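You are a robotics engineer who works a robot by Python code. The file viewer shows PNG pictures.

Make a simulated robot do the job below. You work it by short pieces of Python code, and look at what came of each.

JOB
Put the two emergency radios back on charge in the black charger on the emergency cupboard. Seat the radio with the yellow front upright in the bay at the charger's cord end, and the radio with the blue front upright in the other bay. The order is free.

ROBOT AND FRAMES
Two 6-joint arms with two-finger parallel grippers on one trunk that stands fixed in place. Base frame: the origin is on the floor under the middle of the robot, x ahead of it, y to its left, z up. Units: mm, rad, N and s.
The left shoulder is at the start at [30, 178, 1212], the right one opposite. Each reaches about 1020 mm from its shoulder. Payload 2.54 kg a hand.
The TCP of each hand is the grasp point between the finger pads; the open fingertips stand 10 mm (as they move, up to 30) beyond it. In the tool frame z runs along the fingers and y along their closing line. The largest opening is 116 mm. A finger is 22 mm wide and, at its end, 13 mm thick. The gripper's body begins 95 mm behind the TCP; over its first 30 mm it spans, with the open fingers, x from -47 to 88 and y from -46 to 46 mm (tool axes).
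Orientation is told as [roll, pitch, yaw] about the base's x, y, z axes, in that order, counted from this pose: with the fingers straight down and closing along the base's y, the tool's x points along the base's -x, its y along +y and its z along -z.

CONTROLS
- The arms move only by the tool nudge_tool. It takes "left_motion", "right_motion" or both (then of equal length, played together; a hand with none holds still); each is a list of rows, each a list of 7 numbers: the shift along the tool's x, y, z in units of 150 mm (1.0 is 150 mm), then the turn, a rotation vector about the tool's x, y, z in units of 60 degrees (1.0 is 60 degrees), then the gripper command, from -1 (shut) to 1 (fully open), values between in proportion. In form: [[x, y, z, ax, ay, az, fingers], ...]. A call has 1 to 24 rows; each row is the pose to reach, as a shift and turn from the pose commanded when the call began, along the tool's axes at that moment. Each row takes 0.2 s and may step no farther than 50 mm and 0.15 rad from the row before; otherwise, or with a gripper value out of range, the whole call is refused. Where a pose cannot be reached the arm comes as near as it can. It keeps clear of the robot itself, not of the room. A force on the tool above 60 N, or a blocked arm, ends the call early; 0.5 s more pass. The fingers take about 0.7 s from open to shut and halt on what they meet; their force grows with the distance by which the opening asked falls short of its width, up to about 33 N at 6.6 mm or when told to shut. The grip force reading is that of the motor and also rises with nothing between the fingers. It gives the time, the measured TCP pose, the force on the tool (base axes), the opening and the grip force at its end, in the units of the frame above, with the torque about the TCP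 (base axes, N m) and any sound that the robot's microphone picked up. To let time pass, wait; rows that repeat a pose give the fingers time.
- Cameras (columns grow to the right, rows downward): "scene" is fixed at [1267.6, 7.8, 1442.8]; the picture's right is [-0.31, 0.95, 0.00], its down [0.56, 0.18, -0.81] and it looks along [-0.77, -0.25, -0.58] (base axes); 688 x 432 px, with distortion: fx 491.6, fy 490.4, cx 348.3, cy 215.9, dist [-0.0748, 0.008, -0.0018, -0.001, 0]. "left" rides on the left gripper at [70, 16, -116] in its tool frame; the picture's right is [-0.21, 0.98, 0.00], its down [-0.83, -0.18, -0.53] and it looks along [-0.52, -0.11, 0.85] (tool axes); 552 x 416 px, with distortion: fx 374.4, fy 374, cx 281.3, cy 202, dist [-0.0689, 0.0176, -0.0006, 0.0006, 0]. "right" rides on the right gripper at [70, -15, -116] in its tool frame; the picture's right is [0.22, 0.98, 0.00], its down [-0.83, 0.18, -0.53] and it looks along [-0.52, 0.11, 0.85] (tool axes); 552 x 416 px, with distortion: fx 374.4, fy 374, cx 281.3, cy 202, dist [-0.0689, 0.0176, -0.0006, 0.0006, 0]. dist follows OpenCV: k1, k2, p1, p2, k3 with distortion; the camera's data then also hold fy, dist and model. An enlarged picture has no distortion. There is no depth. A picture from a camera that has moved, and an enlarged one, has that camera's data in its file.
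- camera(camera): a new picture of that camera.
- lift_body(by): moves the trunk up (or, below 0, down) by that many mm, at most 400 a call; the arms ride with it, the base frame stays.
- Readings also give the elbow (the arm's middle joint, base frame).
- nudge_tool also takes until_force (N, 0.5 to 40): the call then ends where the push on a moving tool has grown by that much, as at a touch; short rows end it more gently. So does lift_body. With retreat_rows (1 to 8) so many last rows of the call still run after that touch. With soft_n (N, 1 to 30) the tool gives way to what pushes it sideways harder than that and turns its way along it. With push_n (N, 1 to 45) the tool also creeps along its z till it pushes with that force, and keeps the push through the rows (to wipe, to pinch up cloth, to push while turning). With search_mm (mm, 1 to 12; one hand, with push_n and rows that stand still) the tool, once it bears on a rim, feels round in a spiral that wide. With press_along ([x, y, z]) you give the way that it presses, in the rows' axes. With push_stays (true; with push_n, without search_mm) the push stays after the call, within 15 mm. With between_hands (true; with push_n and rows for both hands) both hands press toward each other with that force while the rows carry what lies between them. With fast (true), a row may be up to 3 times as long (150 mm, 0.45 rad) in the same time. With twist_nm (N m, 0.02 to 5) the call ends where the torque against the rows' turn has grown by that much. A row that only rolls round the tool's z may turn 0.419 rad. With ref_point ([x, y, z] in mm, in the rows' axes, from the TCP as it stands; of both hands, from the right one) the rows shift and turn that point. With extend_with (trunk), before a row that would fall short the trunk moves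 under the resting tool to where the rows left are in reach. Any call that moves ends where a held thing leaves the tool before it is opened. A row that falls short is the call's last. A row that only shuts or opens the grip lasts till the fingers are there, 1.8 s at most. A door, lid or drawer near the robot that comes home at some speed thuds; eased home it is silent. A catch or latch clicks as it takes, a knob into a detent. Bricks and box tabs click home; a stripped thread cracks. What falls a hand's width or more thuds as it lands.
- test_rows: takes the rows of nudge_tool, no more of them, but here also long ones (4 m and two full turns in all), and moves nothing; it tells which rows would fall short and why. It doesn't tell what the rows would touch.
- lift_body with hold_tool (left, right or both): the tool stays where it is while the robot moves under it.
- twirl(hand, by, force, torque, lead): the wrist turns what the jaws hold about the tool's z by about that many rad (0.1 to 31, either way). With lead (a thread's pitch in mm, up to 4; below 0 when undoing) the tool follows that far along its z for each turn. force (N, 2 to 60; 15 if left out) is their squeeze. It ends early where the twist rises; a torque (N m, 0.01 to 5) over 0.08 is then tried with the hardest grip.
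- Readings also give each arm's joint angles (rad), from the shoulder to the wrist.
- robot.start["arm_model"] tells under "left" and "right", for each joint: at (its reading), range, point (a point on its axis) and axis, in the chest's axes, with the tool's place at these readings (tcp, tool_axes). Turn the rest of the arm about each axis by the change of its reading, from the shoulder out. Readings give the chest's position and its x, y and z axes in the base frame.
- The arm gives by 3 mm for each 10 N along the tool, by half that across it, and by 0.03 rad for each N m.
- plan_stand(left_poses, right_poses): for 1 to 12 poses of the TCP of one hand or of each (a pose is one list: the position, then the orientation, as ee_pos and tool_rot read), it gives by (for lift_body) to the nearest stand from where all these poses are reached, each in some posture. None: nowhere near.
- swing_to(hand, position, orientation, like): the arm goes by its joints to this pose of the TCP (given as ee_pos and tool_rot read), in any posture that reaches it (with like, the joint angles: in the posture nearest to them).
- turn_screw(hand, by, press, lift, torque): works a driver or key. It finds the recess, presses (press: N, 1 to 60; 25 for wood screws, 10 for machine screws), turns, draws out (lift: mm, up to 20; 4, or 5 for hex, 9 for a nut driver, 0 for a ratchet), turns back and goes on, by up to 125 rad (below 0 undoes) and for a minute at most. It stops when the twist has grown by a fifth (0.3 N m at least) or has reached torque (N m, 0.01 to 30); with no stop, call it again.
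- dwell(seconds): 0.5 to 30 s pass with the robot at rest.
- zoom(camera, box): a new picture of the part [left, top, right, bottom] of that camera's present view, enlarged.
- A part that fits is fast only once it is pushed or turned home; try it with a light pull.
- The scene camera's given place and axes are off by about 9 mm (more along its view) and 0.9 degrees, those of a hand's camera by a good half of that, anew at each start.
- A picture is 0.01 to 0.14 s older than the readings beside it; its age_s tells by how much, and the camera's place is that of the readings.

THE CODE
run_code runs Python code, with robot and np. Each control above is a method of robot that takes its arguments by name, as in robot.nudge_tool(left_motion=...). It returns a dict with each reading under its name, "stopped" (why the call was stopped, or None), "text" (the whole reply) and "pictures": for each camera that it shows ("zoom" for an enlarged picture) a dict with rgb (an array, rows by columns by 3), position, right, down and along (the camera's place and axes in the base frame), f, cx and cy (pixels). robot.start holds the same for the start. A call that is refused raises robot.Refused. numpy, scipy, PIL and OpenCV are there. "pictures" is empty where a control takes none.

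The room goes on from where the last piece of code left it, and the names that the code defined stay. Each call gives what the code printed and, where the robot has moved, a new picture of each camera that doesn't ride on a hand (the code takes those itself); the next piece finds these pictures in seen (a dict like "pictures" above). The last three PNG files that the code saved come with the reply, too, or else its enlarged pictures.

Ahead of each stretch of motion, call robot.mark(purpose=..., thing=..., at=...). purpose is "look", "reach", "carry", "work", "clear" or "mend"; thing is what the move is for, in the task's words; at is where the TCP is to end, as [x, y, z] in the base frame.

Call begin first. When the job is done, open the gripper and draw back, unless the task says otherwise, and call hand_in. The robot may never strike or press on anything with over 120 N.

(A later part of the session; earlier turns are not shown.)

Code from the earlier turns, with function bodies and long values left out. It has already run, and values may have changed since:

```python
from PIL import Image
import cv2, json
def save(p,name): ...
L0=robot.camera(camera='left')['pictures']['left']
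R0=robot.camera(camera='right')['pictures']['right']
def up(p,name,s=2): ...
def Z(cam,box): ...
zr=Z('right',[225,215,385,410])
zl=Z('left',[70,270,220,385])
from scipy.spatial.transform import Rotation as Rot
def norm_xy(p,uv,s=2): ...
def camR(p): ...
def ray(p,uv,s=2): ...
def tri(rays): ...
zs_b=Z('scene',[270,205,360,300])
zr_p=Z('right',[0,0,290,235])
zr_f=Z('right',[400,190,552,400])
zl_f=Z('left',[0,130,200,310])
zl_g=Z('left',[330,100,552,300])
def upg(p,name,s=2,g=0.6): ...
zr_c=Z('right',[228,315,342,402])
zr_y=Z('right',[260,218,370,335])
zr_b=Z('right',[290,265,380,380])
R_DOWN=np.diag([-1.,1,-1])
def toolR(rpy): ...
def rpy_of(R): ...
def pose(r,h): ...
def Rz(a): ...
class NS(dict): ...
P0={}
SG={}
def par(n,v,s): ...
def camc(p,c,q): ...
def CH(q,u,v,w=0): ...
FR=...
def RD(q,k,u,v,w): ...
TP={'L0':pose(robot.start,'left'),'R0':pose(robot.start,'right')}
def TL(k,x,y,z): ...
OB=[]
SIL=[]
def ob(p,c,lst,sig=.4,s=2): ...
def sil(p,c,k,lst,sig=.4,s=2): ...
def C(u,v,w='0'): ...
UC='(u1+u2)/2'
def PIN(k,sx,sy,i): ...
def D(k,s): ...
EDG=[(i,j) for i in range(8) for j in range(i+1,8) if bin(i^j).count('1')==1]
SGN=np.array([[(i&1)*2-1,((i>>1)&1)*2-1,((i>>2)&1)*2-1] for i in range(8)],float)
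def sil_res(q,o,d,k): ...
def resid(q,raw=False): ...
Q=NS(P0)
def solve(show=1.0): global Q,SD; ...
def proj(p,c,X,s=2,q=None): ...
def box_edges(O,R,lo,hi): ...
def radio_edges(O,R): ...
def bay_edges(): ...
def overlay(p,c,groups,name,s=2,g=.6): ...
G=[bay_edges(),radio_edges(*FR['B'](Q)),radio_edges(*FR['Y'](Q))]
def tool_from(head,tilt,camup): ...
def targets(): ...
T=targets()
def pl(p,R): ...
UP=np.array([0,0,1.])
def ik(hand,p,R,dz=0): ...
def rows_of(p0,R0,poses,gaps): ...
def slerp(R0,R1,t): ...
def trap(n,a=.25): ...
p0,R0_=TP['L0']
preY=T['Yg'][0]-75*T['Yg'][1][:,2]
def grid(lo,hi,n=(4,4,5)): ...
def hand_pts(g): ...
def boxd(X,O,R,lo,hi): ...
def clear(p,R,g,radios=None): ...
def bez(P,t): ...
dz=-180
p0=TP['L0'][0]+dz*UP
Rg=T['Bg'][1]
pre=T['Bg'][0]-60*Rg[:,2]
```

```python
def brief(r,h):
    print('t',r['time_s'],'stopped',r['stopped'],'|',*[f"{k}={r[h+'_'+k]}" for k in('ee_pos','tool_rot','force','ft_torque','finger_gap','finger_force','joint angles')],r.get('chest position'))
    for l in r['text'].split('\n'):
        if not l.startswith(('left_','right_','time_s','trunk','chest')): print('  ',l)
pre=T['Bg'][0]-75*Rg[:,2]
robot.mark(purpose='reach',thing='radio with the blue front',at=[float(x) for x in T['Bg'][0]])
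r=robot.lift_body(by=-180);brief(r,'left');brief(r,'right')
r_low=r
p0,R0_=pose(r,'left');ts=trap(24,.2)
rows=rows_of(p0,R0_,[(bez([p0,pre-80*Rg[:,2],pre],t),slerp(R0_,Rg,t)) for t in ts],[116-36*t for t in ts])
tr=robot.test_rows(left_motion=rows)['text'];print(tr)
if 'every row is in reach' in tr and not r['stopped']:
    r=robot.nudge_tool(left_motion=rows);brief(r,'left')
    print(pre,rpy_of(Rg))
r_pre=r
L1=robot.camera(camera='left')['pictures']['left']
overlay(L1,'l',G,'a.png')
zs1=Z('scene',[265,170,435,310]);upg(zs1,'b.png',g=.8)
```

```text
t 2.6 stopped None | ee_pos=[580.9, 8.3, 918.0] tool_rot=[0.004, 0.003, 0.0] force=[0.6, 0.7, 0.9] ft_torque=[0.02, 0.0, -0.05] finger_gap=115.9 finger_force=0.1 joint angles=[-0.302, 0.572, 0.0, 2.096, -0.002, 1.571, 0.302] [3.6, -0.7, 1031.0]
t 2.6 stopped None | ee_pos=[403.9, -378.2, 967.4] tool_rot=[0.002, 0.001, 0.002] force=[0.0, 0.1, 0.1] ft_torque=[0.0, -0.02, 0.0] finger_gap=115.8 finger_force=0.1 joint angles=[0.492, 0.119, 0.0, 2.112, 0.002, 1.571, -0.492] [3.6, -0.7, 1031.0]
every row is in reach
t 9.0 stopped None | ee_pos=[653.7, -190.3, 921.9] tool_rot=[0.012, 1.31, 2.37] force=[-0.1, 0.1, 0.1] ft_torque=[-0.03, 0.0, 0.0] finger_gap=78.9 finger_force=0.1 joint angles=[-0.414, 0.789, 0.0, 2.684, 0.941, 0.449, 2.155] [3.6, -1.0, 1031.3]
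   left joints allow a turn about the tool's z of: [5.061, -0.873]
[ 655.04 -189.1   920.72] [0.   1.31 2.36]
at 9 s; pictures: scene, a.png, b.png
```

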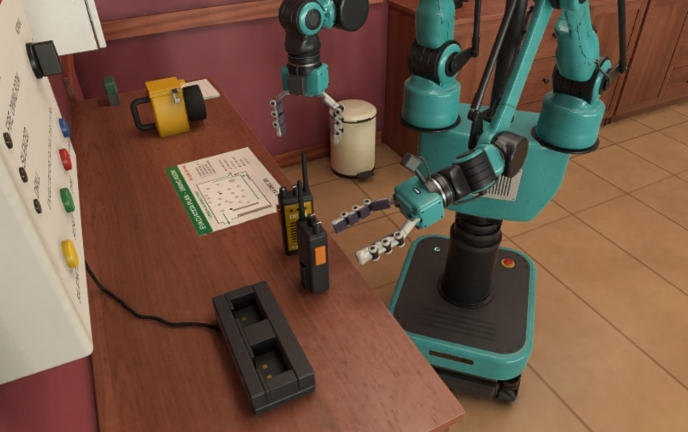

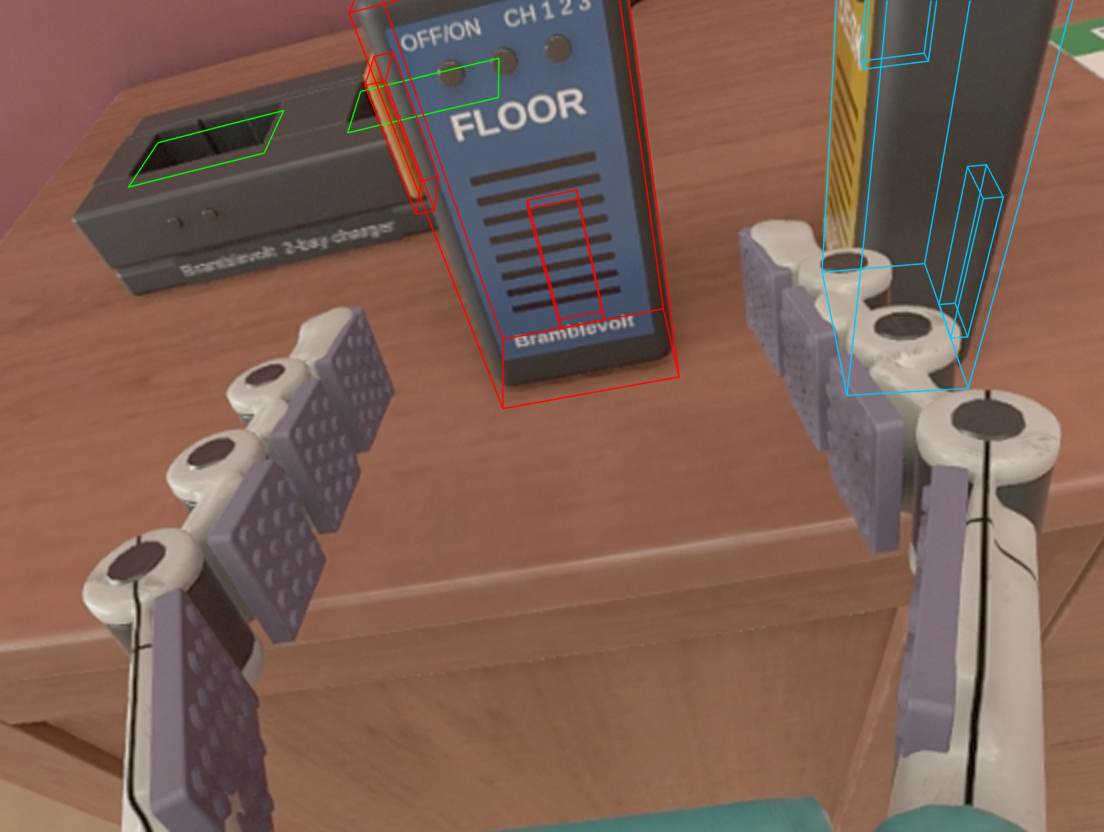

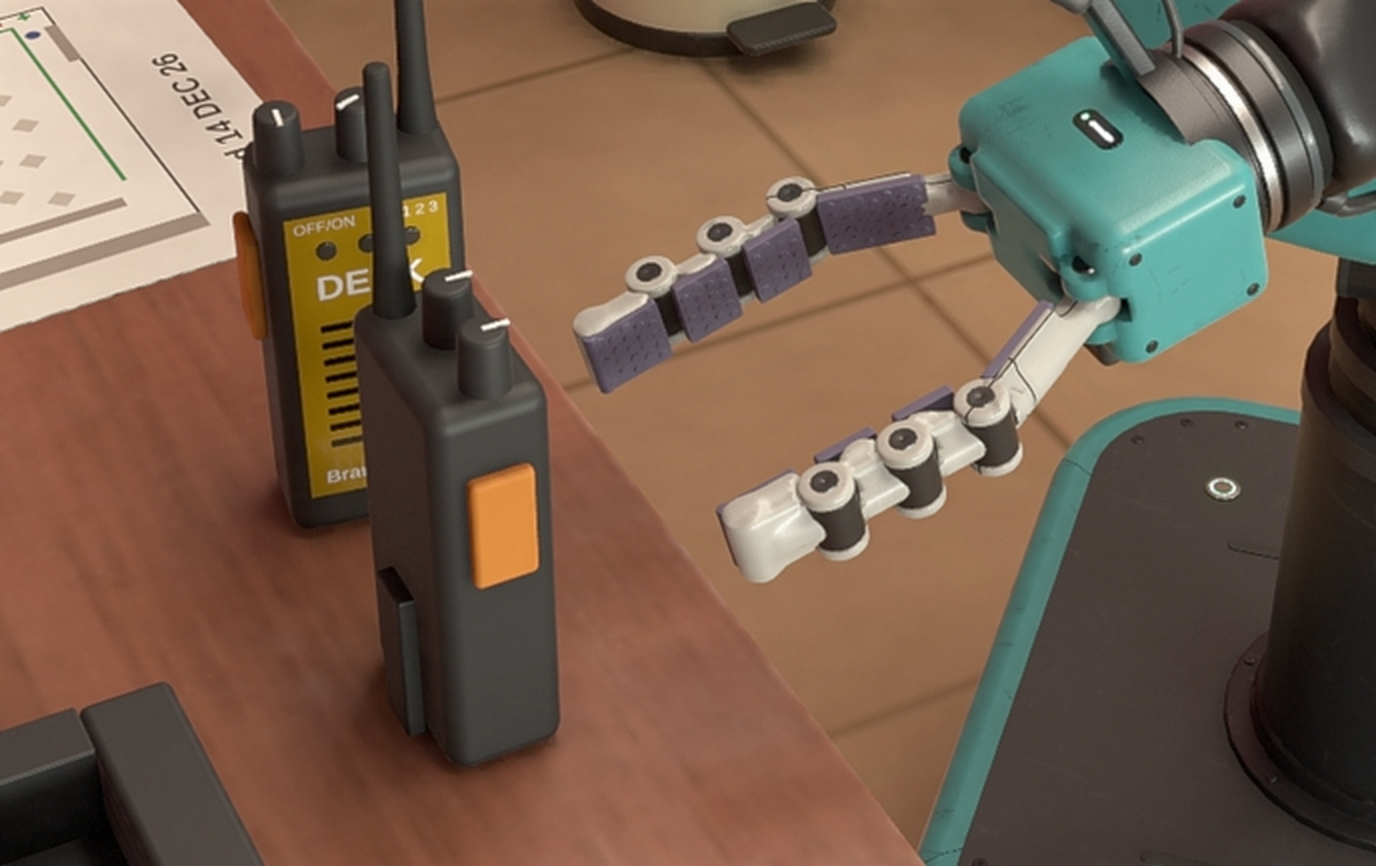

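```python
zl1_b=Z('left',[150,0,440,205]);zl1_c=Z('left',[25,25,225,155])
R1=robot.camera(camera='right')['pictures']['right']
upg(zl1_b,'a.png');upg(zl1_c,'b.png');upg(R1,'c.png')
```

```text
at 9 s; pictures: a.png, b.png, c.png
```

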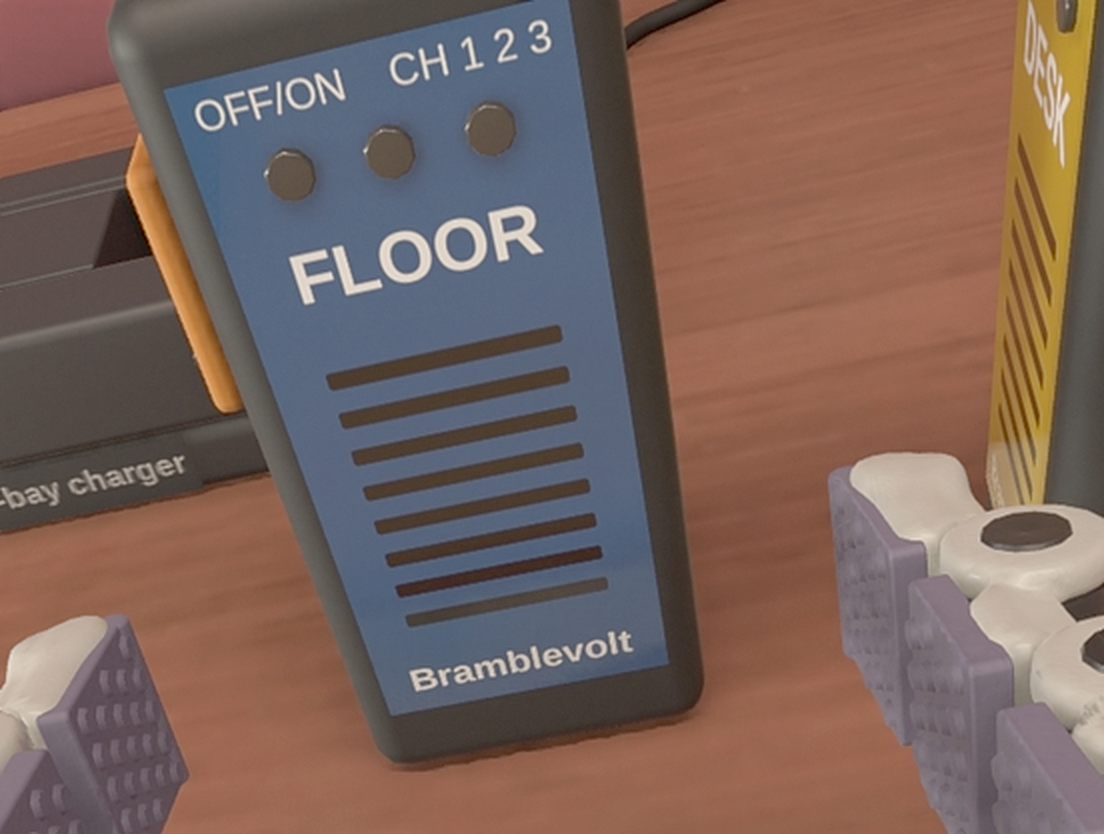

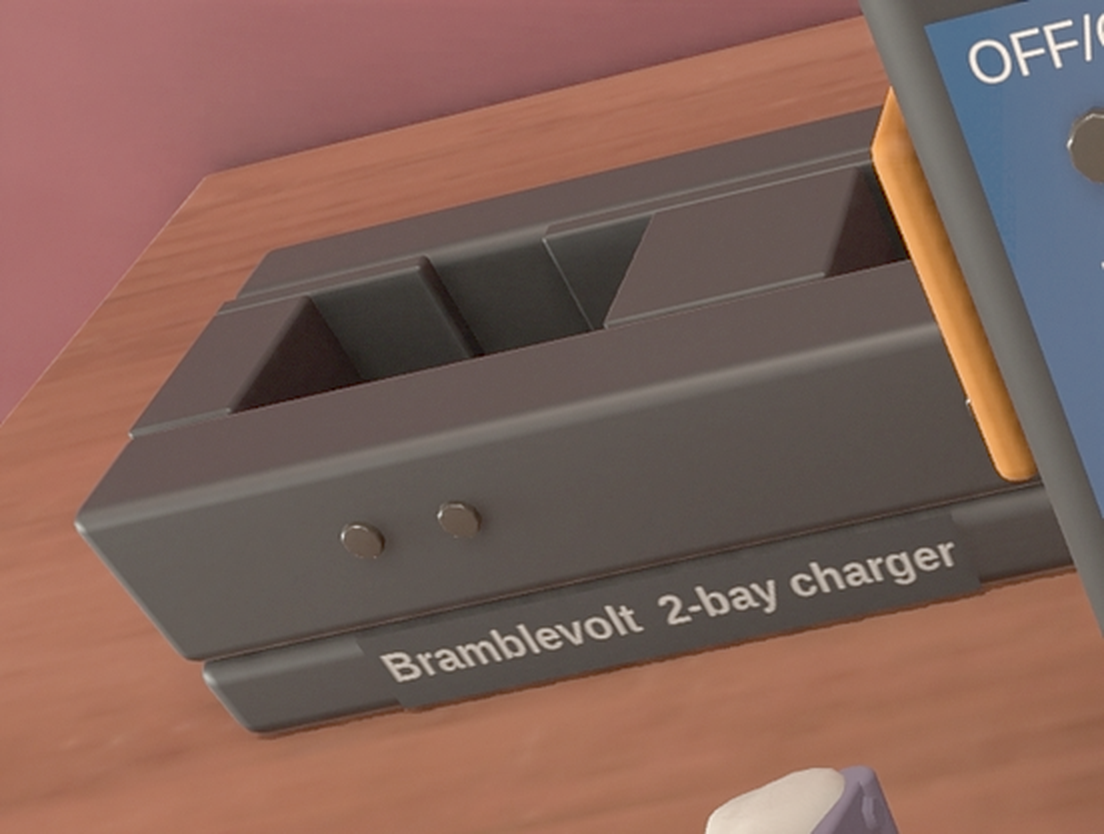

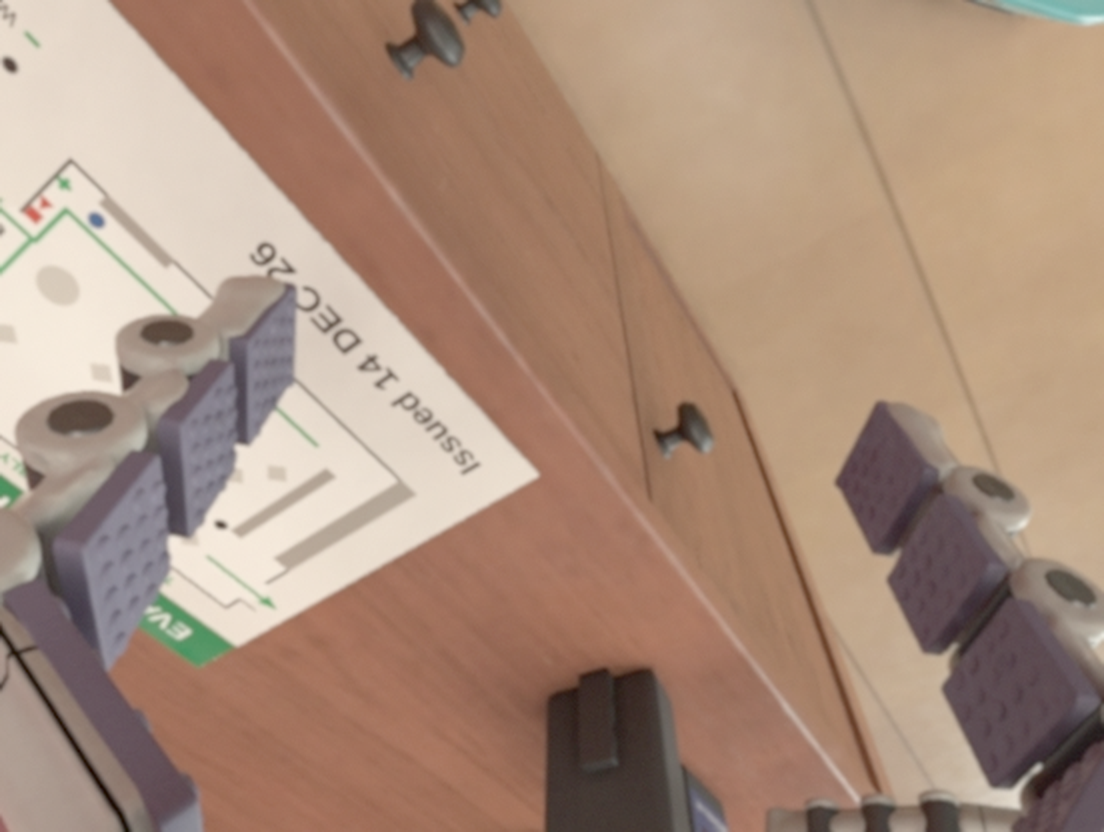

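```python
zs_gr1=Z('scene',[255,80,360,155]);upg(zs_gr1,'a.png',g=.9)
```

```text
at 9 s; pictures: a.png
```

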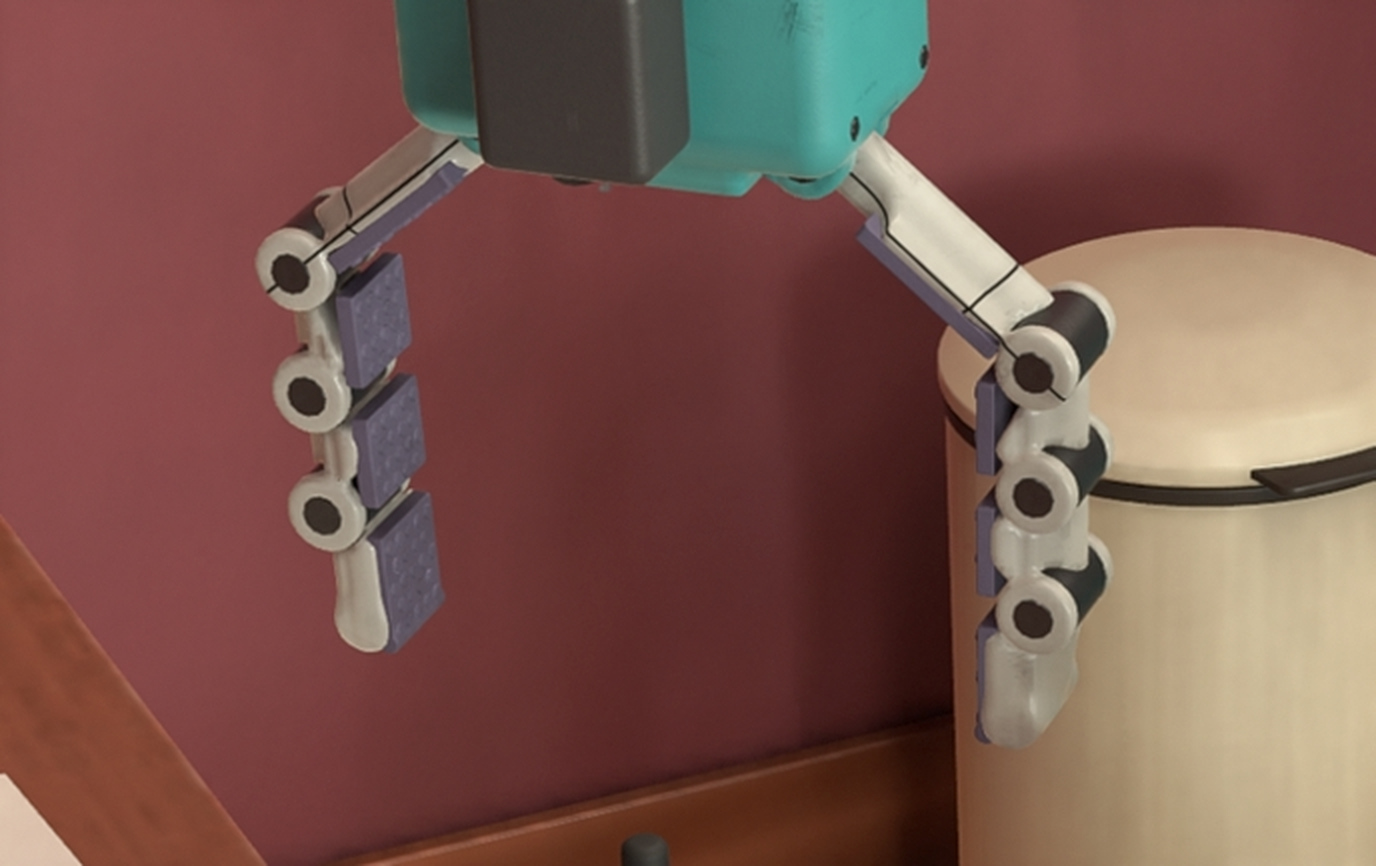

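```python
TP['L1']=pose(r_pre,'left');TP['R1']=pose(r_pre,'right');print(TP['R1'][0])
def addpose(k):
    for i in range(3): par(f'e{k}t{i}',0,.6);par(f'e{k}r{i}',0,.15)
for k in TP: addpose(k)
for p in(zl,zl_f,zl_g,L0):p['_k']='L0'
for p in(zr,zr_p,zr_f,zr_c,zr_y,zr_b,R0):p['_k']='R0'
for p in(L1,zl1_b,zl1_c):p['_k']='L1'
R1['_k']='R1'
def perr(q,k): return np.array([q[f'e{k}t{i}'] for i in range(3)]),cv2.Rodrigues(np.radians([q[f'e{k}r{i}'] for i in range(3)]))[0]
def camc(p,c,q):
    R=camR(p) if '_R' not in p else p['_R']; p['_R']=R
    o=np.array(p['position'],float)+R@np.array([q[f'{c}t{i}'] for i in range(3)]);R=R@cv2.Rodrigues(np.radians([q[f'{c}r{i}'] for i in range(3)]))[0]
    if '_k' in p:
        t,E=perr(q,p['_k']);c0=TP[p['_k']][0];o=c0+t+E@(o-c0);R=E@R
    return o,R
def TLq(q,k,x,y,z):
    t,E=perr(q,k);return TP[k][0]+t+E@TP[k][1]@np.array([x,y,z])
def resid(q,raw=False):
    env=dict(q);env.update(q=q,CH=CH,RD=RD,TL=lambda *a:TLq(q,*a),np=np);out=[];cc={};rw=[]
    for p,c,e,ce,xy,sg in OB:
        if id(p) not in cc: cc[id(p)]=camc(p,c,q)
        o,R=cc[id(p)];X=R.T@(eval(ce,env)-o);r=(X[:2]-xy*X[2]);out+=list(r/sg);rw.append((c+p.get('_k',''),e,r))
    for p,c,k,xy,sg in SIL:
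        if id(p) not in cc: cc[id(p)]=camc(p,c,q)
        o,R=cc[id(p)];d=R@np.array([*xy,1]);r=sil_res(q,o,d/np.linalg.norm(d),k);out.append(r/sg);rw.append((c+p.get('_k',''),'sil'+k,np.array([r])))
    return rw if raw else out
ob(zs_gr1,'s',[(PIN('R1',-1,-1,1),(322,515)),(PIN('R1',-1,-1,2),(306,396)),(PIN('R1',-1,-1,3),(290,273)),(PIN('R1',-1,1,1),(1032,618)),(PIN('R1',-1,1,2),(1032,497)),(PIN('R1',-1,1,3),(1033,373))],.6)
for i,(y,z) in enumerate([(52,-3),(53,-27),(54,-51)]): par(f'qy{i+1}',y,5);par(f'qz{i+1}',z,8)
def PQ(k,sx,sy,i,n='q'): return f"TL('{k}',{sx}*px,{sy}*{n}y{i},{n}z{i})"
ob(zs1,'s',[(PQ('L1',1,1,i+1),uv) for i,uv in enumerate([(650,271),(722,231),(791,191)])]+[(PQ('L1',1,-1,i+1),uv) for i,uv in enumerate([(825,481),(903,438),(980,396)])],.5)
ob(L1,'l',[(PQ('L1',1,1,i+1),uv) for i,uv in enumerate([(845,262),(902,326),(987,419)])]+[(PQ('L1',1,-1,i+1),uv) for i,uv in enumerate([(264,375),(211,452),(136,561)])],.4)
ob(zl1_b,'l',[(D('B','lu,T/2+1,lh'),(290,175)),(D('B','0,T/2+1,lh'),(389,152)),(D('B','-lu,T/2+1,lh'),(490,129)),(D('B','lw,T/2,l1'),(164,90)),(D('B','lw,T/2,l0'),(392,716)),(D('B','-lw,T/2,l0'),(668,664))],.4)
sil(zl1_b,'l','B',[(115,70),(370,727),(627,55),(701,670),(540,738)])
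ob(zl1_c,'l',[(C('u2','-hv'),(308,296)),(C('u2','hv'),(228,414)),(C('u1','-hv'),(654,211)),(C('u1','hv'),(603,328)),(C('-u1','-hv'),(862,166)),(C('-u1','hv'),(827,278)),(C('u3','hv'),(130,437)),(C(f'{UC}-sw','-hv'),(542,239)),(C(f'{UC}+sw','-hv'),(420,268))],.5)
par('clv',45,5);par('clw',-12,8);par('clu',7,4)
ob(zl1_c,'l',[(C(f'{UC}+clu','clv','clw'),(362,541)),(C(f'{UC}-clu','clv','clw'),(458,520))],.5)
ob(zl,'l',[(C(f'{UC}+clu','clv','clw'),(824,379)),(C(f'{UC}-clu','clv','clw'),(749,349))],.5)
ob(zr_c,'r',[(C(f'-{UC}-clu','clv','clw'),(624,163)),(C(f'-{UC}+clu','clv','clw'),(672,214))],.6)
M=lambda i:f'np.array([mx{i},my{i},zt+.4])'
ob(R1,'r',[(M(0),(10,65)),(M(3),(96,220)),(M(5),(221,524)),(M(7),(416,493)),(M(8),(201,667)),(D('Y','rw,-T/2-rt,r0'),(579,675)),(D('Y','-rw,-T/2-rt,r0'),(609,669))],.7)
for n in P0: Q.setdefault(n,P0[n])
solve(.9)
G=[bay_edges(),radio_edges(*FR['B'](Q)),radio_edges(*FR['Y'](Q))]
overlay(L1,'l',G,'a.png')
```

```text
[ 403.8 -377.8  966.6]
cost 85.63372925993144 529
st0=-5.34±1.54, sr0=-0.63±0.06, st1=-0.06±1.13, sr1=-0.33±0.09, st2=-10.80±1.68, sr2=0.23±0.07, lt0=1.59±0.33, lr0=-0.22±0.11, lt1=4.44±0.51, lr1=0.25±0.10, lt2=-4.25±0.88, lr2=-0.15±0.10, rt0=-5.46±0.39, rr0=-0.35±0.13, rt1=-3.79±0.53, rr1=0.01±0.11, rt2=-8.61±0.91, rr2=-0.15±0.11, px=13.20±0.43, py1=70.13±0.25, pz1=-19.42±0.89, py2=70.67±0.26, pz2=-43.37±0.88, py3=71.68±0.29, pz3=-67.33±0.92, zt=851.79±0.79, cx=875.86±0.79, cy=-268.42±0.69, ca=44.99±0.11, ch=44.02±0.31, hv=19.47±0.09, u1=18.41±0.12, u2=81.77±0.21, u3=99.70±0.26, sw=11.23±0.14, st=4.56±0.23, dep=27.93±0.36, ku=9.63±0.42, kv=-8.12±0.25, W=56.86±0.27, T=33.23±0.25, H=123.68±0.51, rr=4.05±0.10, Bx=713.52±0.60, By=-247.94±0.50, Ba=44.80±0.31, Yx=638.38±0.54, Yy=-307.92±0.47, Ya=-54.27±0.37, k1u=19.70±0.33, k1v=2.12±0.35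, k2u=-3.15±0.33, k2v=2.03±0.35, kh=141.53±0.42, au=-20.92±0.37, av=-6.13±0.42, ah=197.54±0.56, lu=12.10±0.21, lh=103.68±0.38, lw=22.78±0.18, l0=14.75±0.40, l1=115.71±0.42, rw=7.70±0.17, rt=4.91±0.29, r0=0.02±0.53, r1=49.05±0.38, pt=4.99±0.35, pw=8.37±0.27, p0=69.87±0.54, p1=105.40±0.64, kx=881.79±1.34, ky=35.50±1.05, eL0t0=0.10±0.52, eL0r0=0.00±0.10, eL0t1=-0.18±0.52, eL0r1=0.06±0.13, eL0t2=-0.28±0.46, eL0r2=-0.04±0.11, eR0t0=0.06±0.46, eR0r0=-0.10±0.10, eR0t1=0.06±0.45, eR0r1=-0.05±0.12, eR0t2=0.22±0.43, eR0r2=0.00±0.10, eL1t0=-0.67±0.58, eL1r0=0.05±0.12, eL1t1=0.41±0.53, eL1r1=0.02±0.11, eL1t2=0.40±0.56, eL1r2=-0.08±0.11, eR1t0=0.37±0.49, eR1r0=0.07±0.10, eR1t1=-0.21±0.45, eR1r1=-0.01±0.13, eR1t2=-0.37±0.45, eR1r2=0.01±0.11, qy1=52.63±0.32, qz1=-3.44±0.85, qy2=53.03±0.33, qz2=-27.58±0.85, qy3=53.78±0.34, qz3=-51.56±0.85, clv=46.08±0.40, clw=-12.39±0.33, clu=7.94±0.24
lL0 TL('L0',1*px,-1*py1,pz1) [-0.87 -0.68]
lL0 TL('L0',1*px,-1*py2,pz2) [-0.9  -0.53]
s RD(q,'Y',W/2+pt,-pw,p1) [-0.01 -1.25]
s RD(q,'B',W/2+pt,-pw,p1) [0.21 0.91]
rR0 RD(q,'B',lw,T/2,l0) [0.62 1.45]
rR1 np.array([mx8,my8,zt+.4]) [-0.95  0.81]
rR1 RD(q,'Y',-rw,-T/2-rt,r0) [ 0.09 -1.03]
at 9 s; pictures: a.png
```

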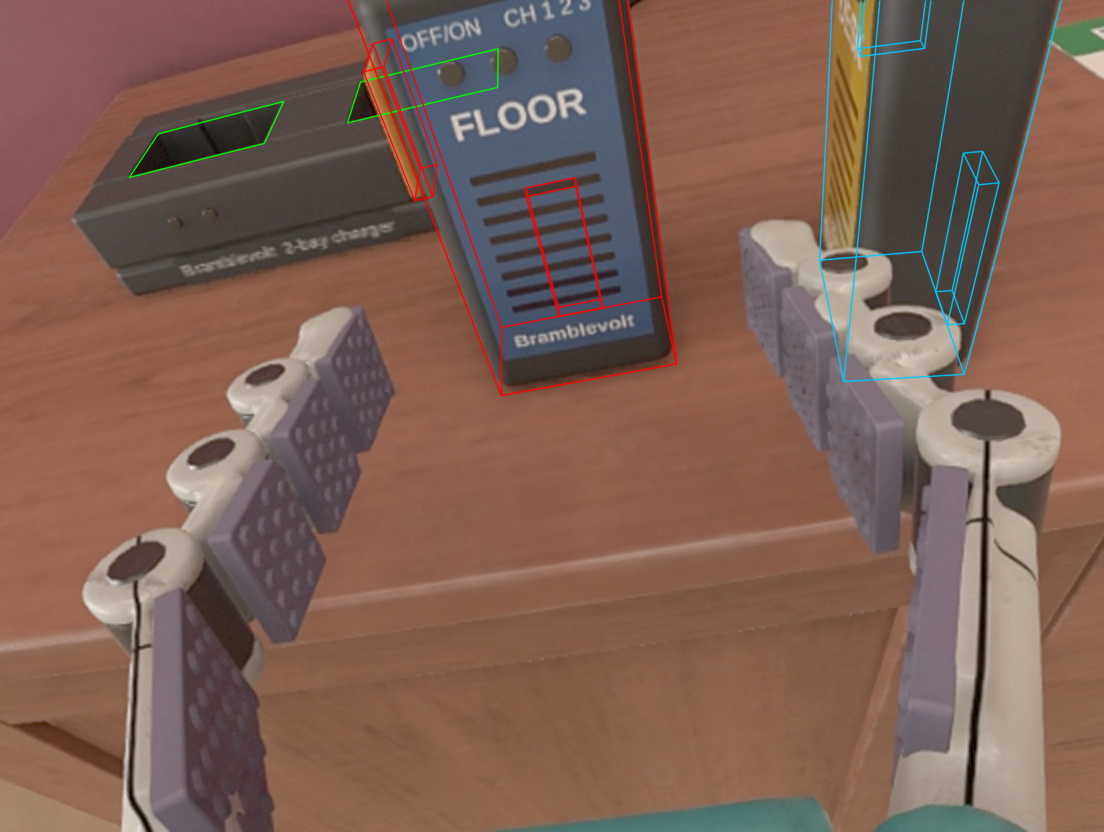

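```python
T=targets();pg,Rg=T['Bg'];print(pg,rpy_of(Rg))
robot.mark(purpose='reach',thing='radio with the blue front',at=[float(x) for x in pg])
p0,R0_=pose(r_pre,'left');ts=trap(6,.35)
r=robot.nudge_tool(left_motion=rows_of(p0,R0_,[(p0+(pg-p0)*t,slerp(R0_,Rg,t)) for t in ts],[80]*4+[77,74]));brief(r,'left')
r_at=r
L2=robot.camera(camera='left')['pictures']['left'];overlay(L2,'l',G,'a.png')
zs2=Z('scene',[270,195,390,305]);overlay(zs2,'s',G,'b.png')
```

```text
[ 706.72 -241.08  903.87] [0.   1.31 2.35]
t 10.8 stopped None | ee_pos=[706.5, -240.3, 903.4] tool_rot=[-0.023, 1.312, 2.334] force=[0.4, 0.4, -0.9] ft_torque=[-0.01, 0.0, 0.01] finger_gap=74.1 finger_force=0.1 joint angles=[-0.457, 0.937, 0.0, 2.557, 0.887, 0.414, 2.204] [3.8, -1.1, 1031.3]
   left joints allow a turn about the tool's z of: [5.236, -0.698]
at 11 s; pictures: scene, a.png, b.png
```

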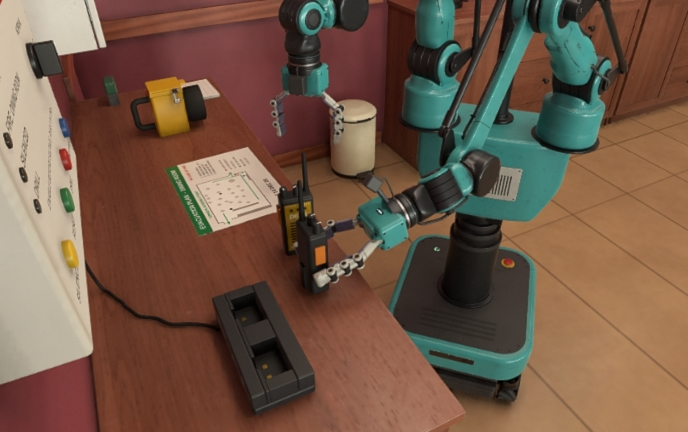

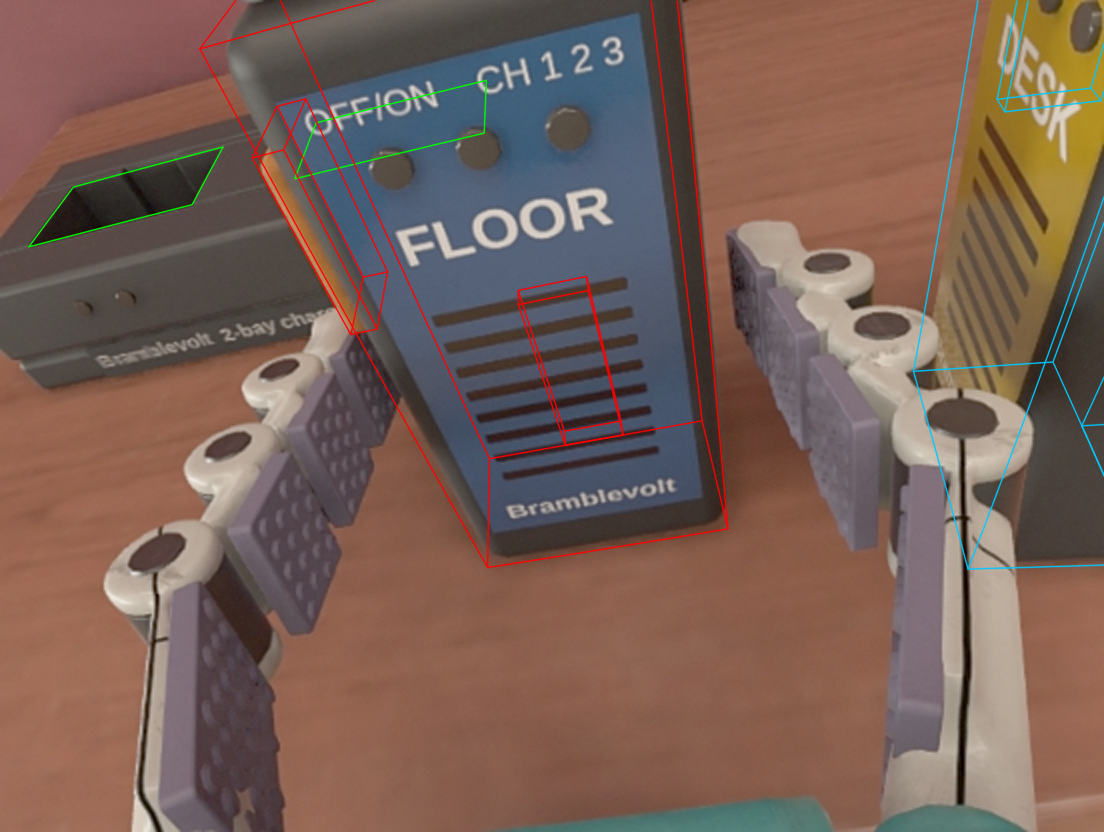

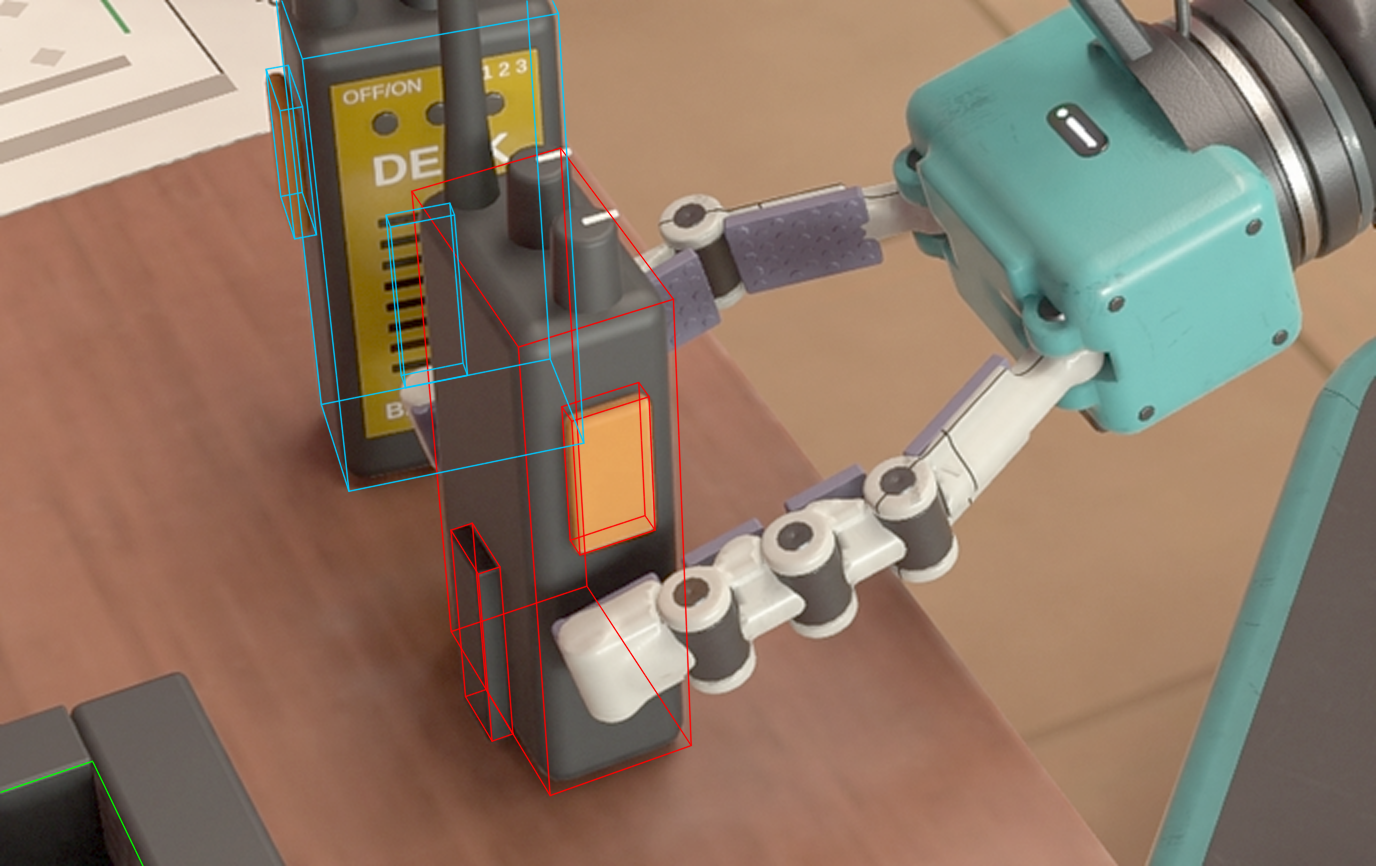

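```python
r=robot.nudge_tool(left_motion=[[0,0,0,0,0,0,-1]]);brief(r,'left')
r_gr=r
L3=robot.camera(camera='left')['pictures']['left'];overlay(L3,'l',G,'a.png')
zs3=Z('scene',[270,195,390,305]);overlay(zs3,'s',G,'b.png')
```

```text
t 12.1 stopped None | ee_pos=[707.4, -240.3, 904.7] tool_rot=[-0.022, 1.311, 2.324] force=[-0.3, -0.5, -0.5] ft_torque=[-0.04, -0.04, 0.01] finger_gap=57.9 finger_force=33.1 joint angles=[-0.456, 0.937, 0.0, 2.555, 0.899, 0.422, 2.192] [3.8, -1.1, 1031.3]
   left joints allow a turn about the tool's z of: [5.236, -0.698]
at 12 s; pictures: scene, a.png, b.png
```

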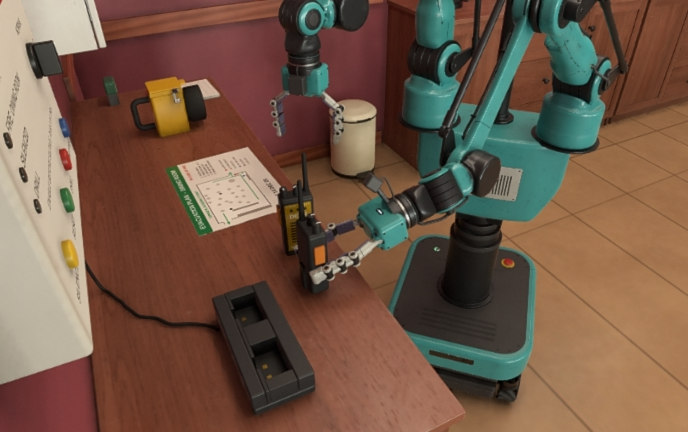

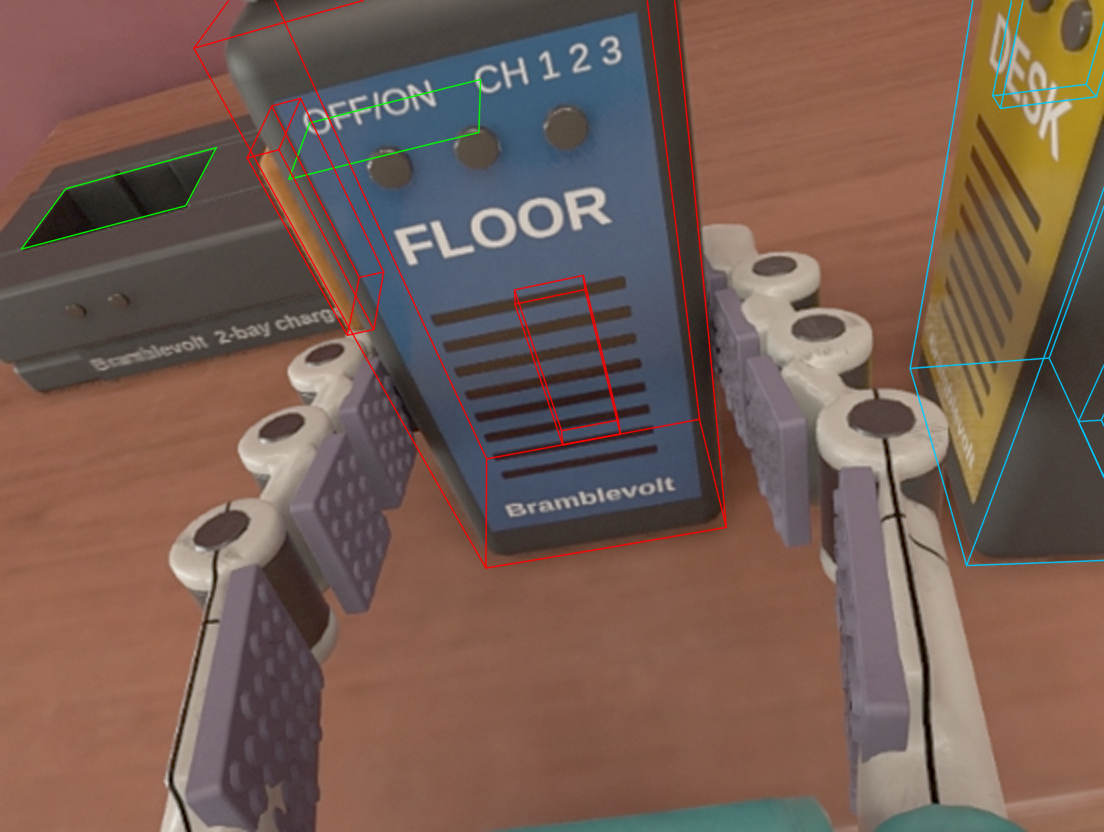

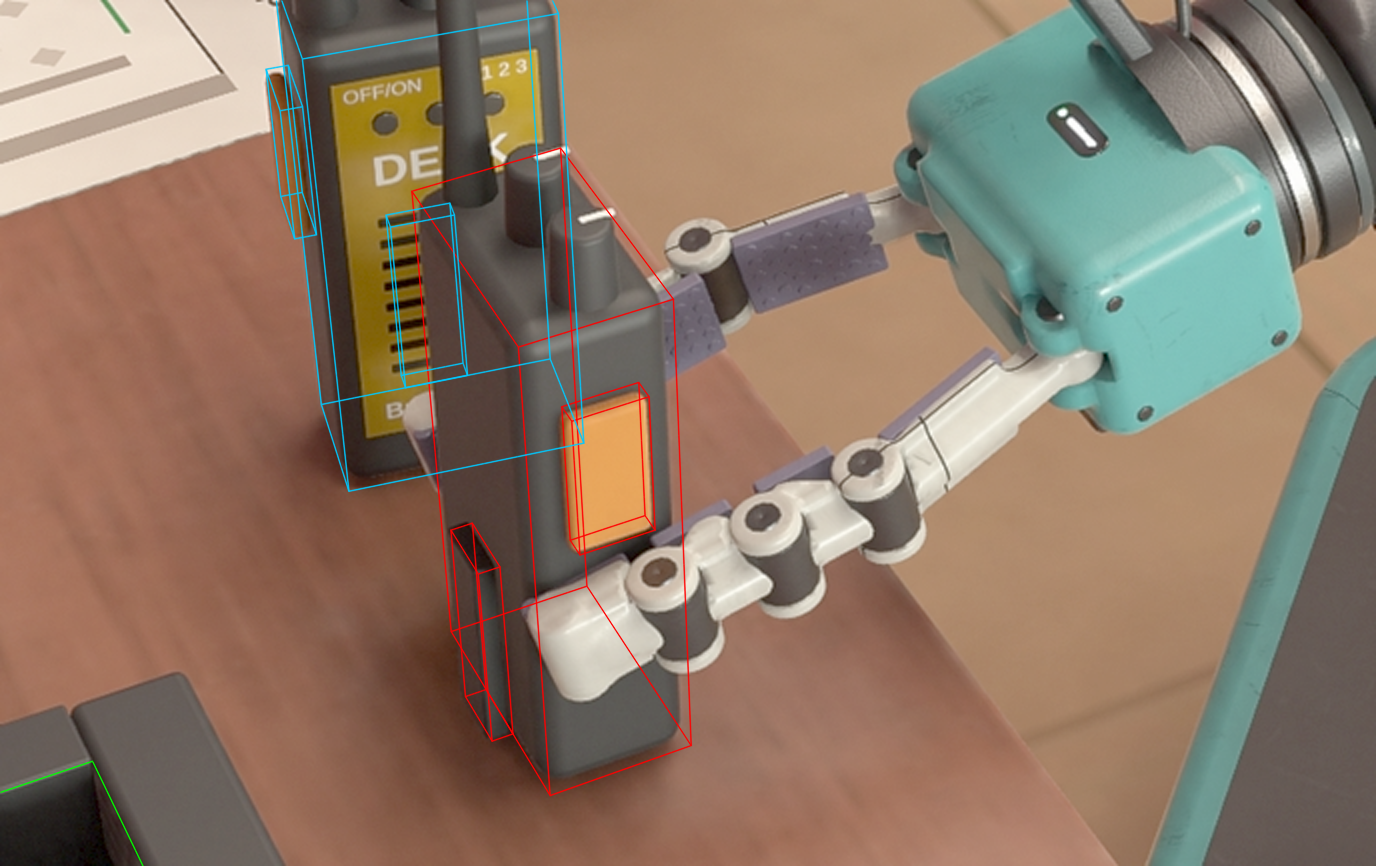

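```python
pa,Ra=pose(r_at,'left');O,Rr=FR['B'](Q)
relB=(Ra.T@(O-pa),Ra.T@Rr)
def tool_for(rel,O,Rr):
    R=Rr@rel[1].T;return O-R@rel[0],R
def held(rel,p,R): return p+R@rel[0],R@rel[1]
uc=(Q.u1+Q.u2)/2;Rc=Rz(np.radians(Q.ca))
p1,R1_=tool_for(relB,CH(Q,uc,0,12),Rc);pseat=tool_for(relB,CH(Q,uc,0,-Q.dep),Rc)[0]
p0,R0_=pose(r_gr,'left');ts=trap(16,.35)
path=[(bez([p0,p0+95*UP,p1+45*UP,p1],t),slerp(R0_,R1_,t)) for t in ts]
RP=grid([-28.5,-21.5,0],[28.5,16.6,124],(5,5,8))
def rclear(rel,p,R):
    O,Rr=held(rel,p,R);return boxd(RP@Rr.T+O,CH(Q,0,0,-Q.ch),Rc,[-100,-44,0],[100,46,44])
cl=[rclear(relB,*x) for x in path];print(np.array(cl));print(np.min([clear(*x,58,[FR['Y'](Q)]) for x in path],0))
rows=rows_of(p0,R0_,path,[0]*len(path))
tr=robot.test_rows(left_motion=rows)['text'];print(tr)
if 'every row is in reach' in tr and min(cl)>10:
    robot.mark(purpose='carry',thing='radio with the blue front',at=[float(x) for x in pseat])
    r=robot.nudge_tool(left_motion=rows);brief(r,'left');print(p1,rpy_of(R1_))
    r_ab=r
    G2=[bay_edges(),radio_edges(*held(relB,*pose(r,'left')))]
    L4=robot.camera(camera='left')['pictures']['left'];overlay(L4,'l',G2,'a.png')
    zs4=Z('scene',[190,240,330,420]);overlay(zs4,'s',G2,'b.png')
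    O,Rr=held(relB,*pose(r,'left'));print(Rc.T@(O-CH(Q,uc,0,0)),np.degrees(Rot.from_matrix(Rc.T@Rr).as_rotvec()))
```

```text
[60.72 60.33 58.6  54.21 46.06 37.88 34.29 37.14 39.53 38.25 33.72 27.64 21.54 16.48 13.17 12.02]
[36.06 44.38 24.94]
every row is in reach
t 15.6 stopped None | ee_pos=[904.9, -224.0, 957.8] tool_rot=[-0.005, 1.309, 2.357] force=[-0.1, -0.2, -2.1] ft_torque=[-0.01, 0.04, -0.02] finger_gap=57.9 finger_force=33.0 joint angles=[-0.321, 1.251, 0.0, 1.939, 1.031, 0.522, 2.046] [3.4, -1.4, 1030.7]
   left joints allow a turn about the tool's z of: [5.061, -0.873]
[ 904.24 -225.39  959.42] [-0.02  1.31  2.34]
[ 1.24  0.67 10.35] [0.17 0.26 0.13]
at 16 s; pictures: scene, a.png, b.png
```

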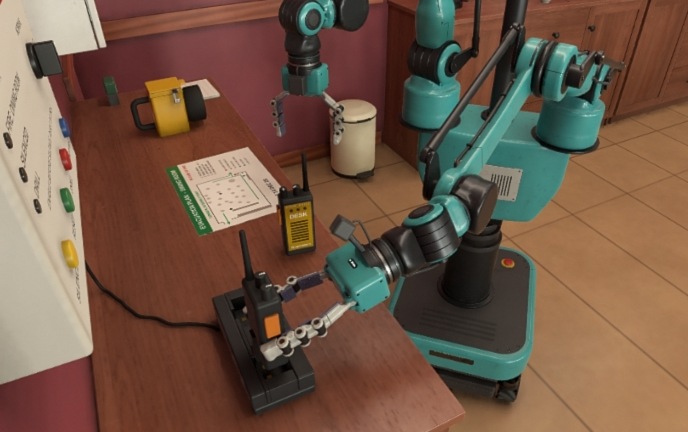

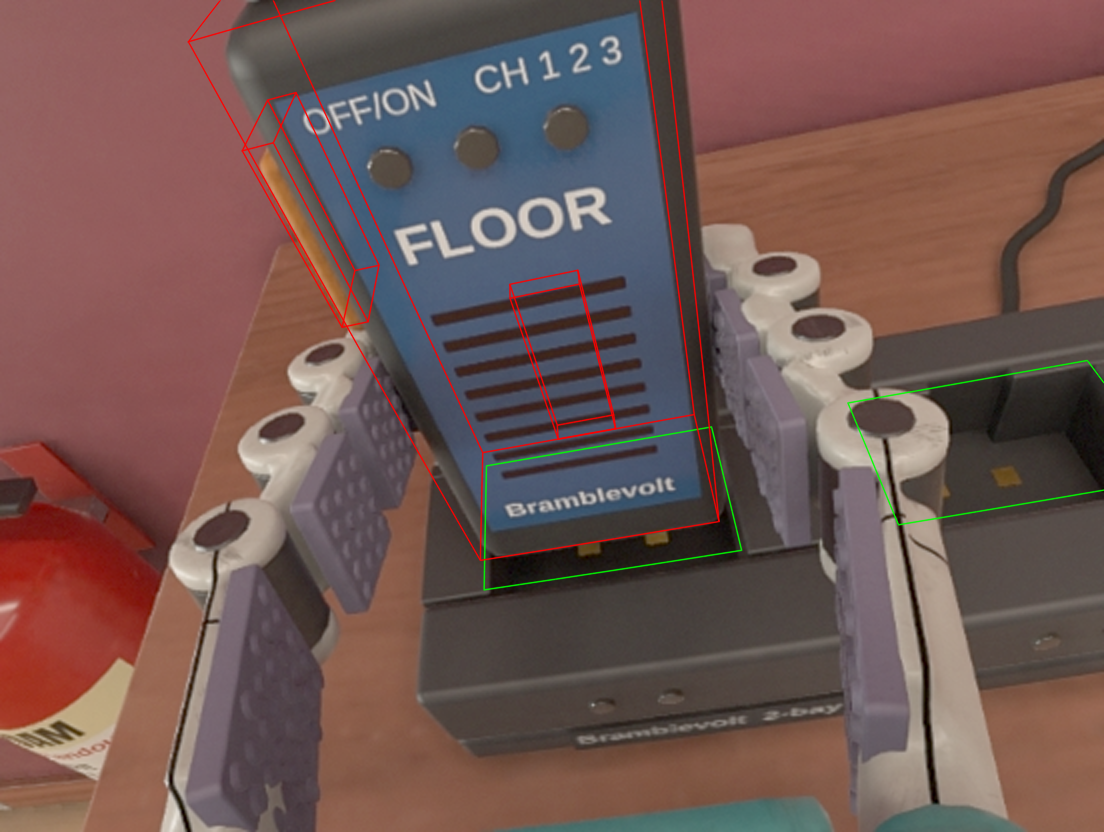

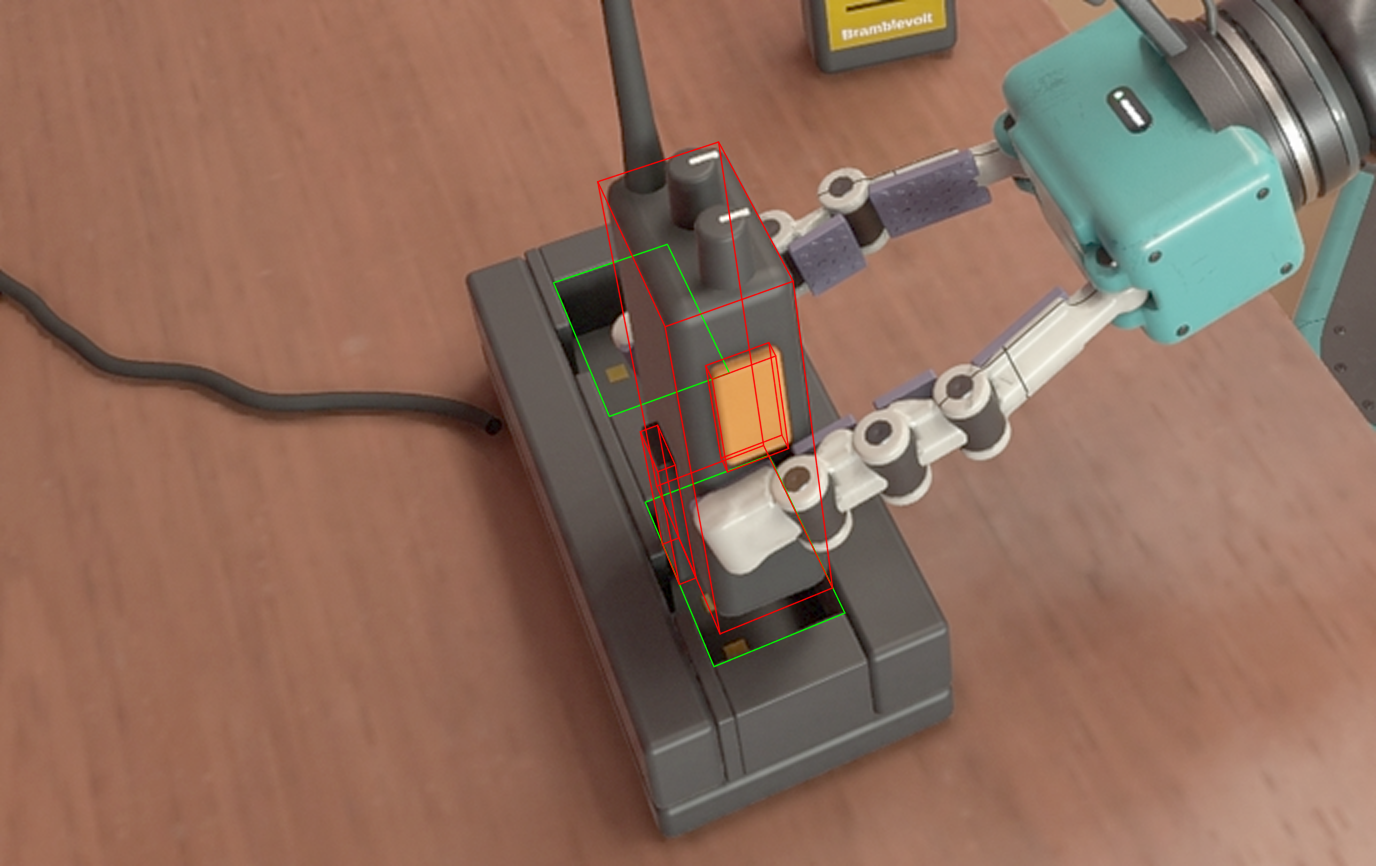

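```python
zl4=Z('left',[200,190,420,370]);zs4b=Z('scene',[235,335,310,392]);zl4c=Z('left',[400,150,552,340])
upg(zl4,'a.png');upg(zs4b,'b.png');upg(zl4c,'c.png')
```

```text
at 16 s; pictures: a.png, b.png, c.png
```

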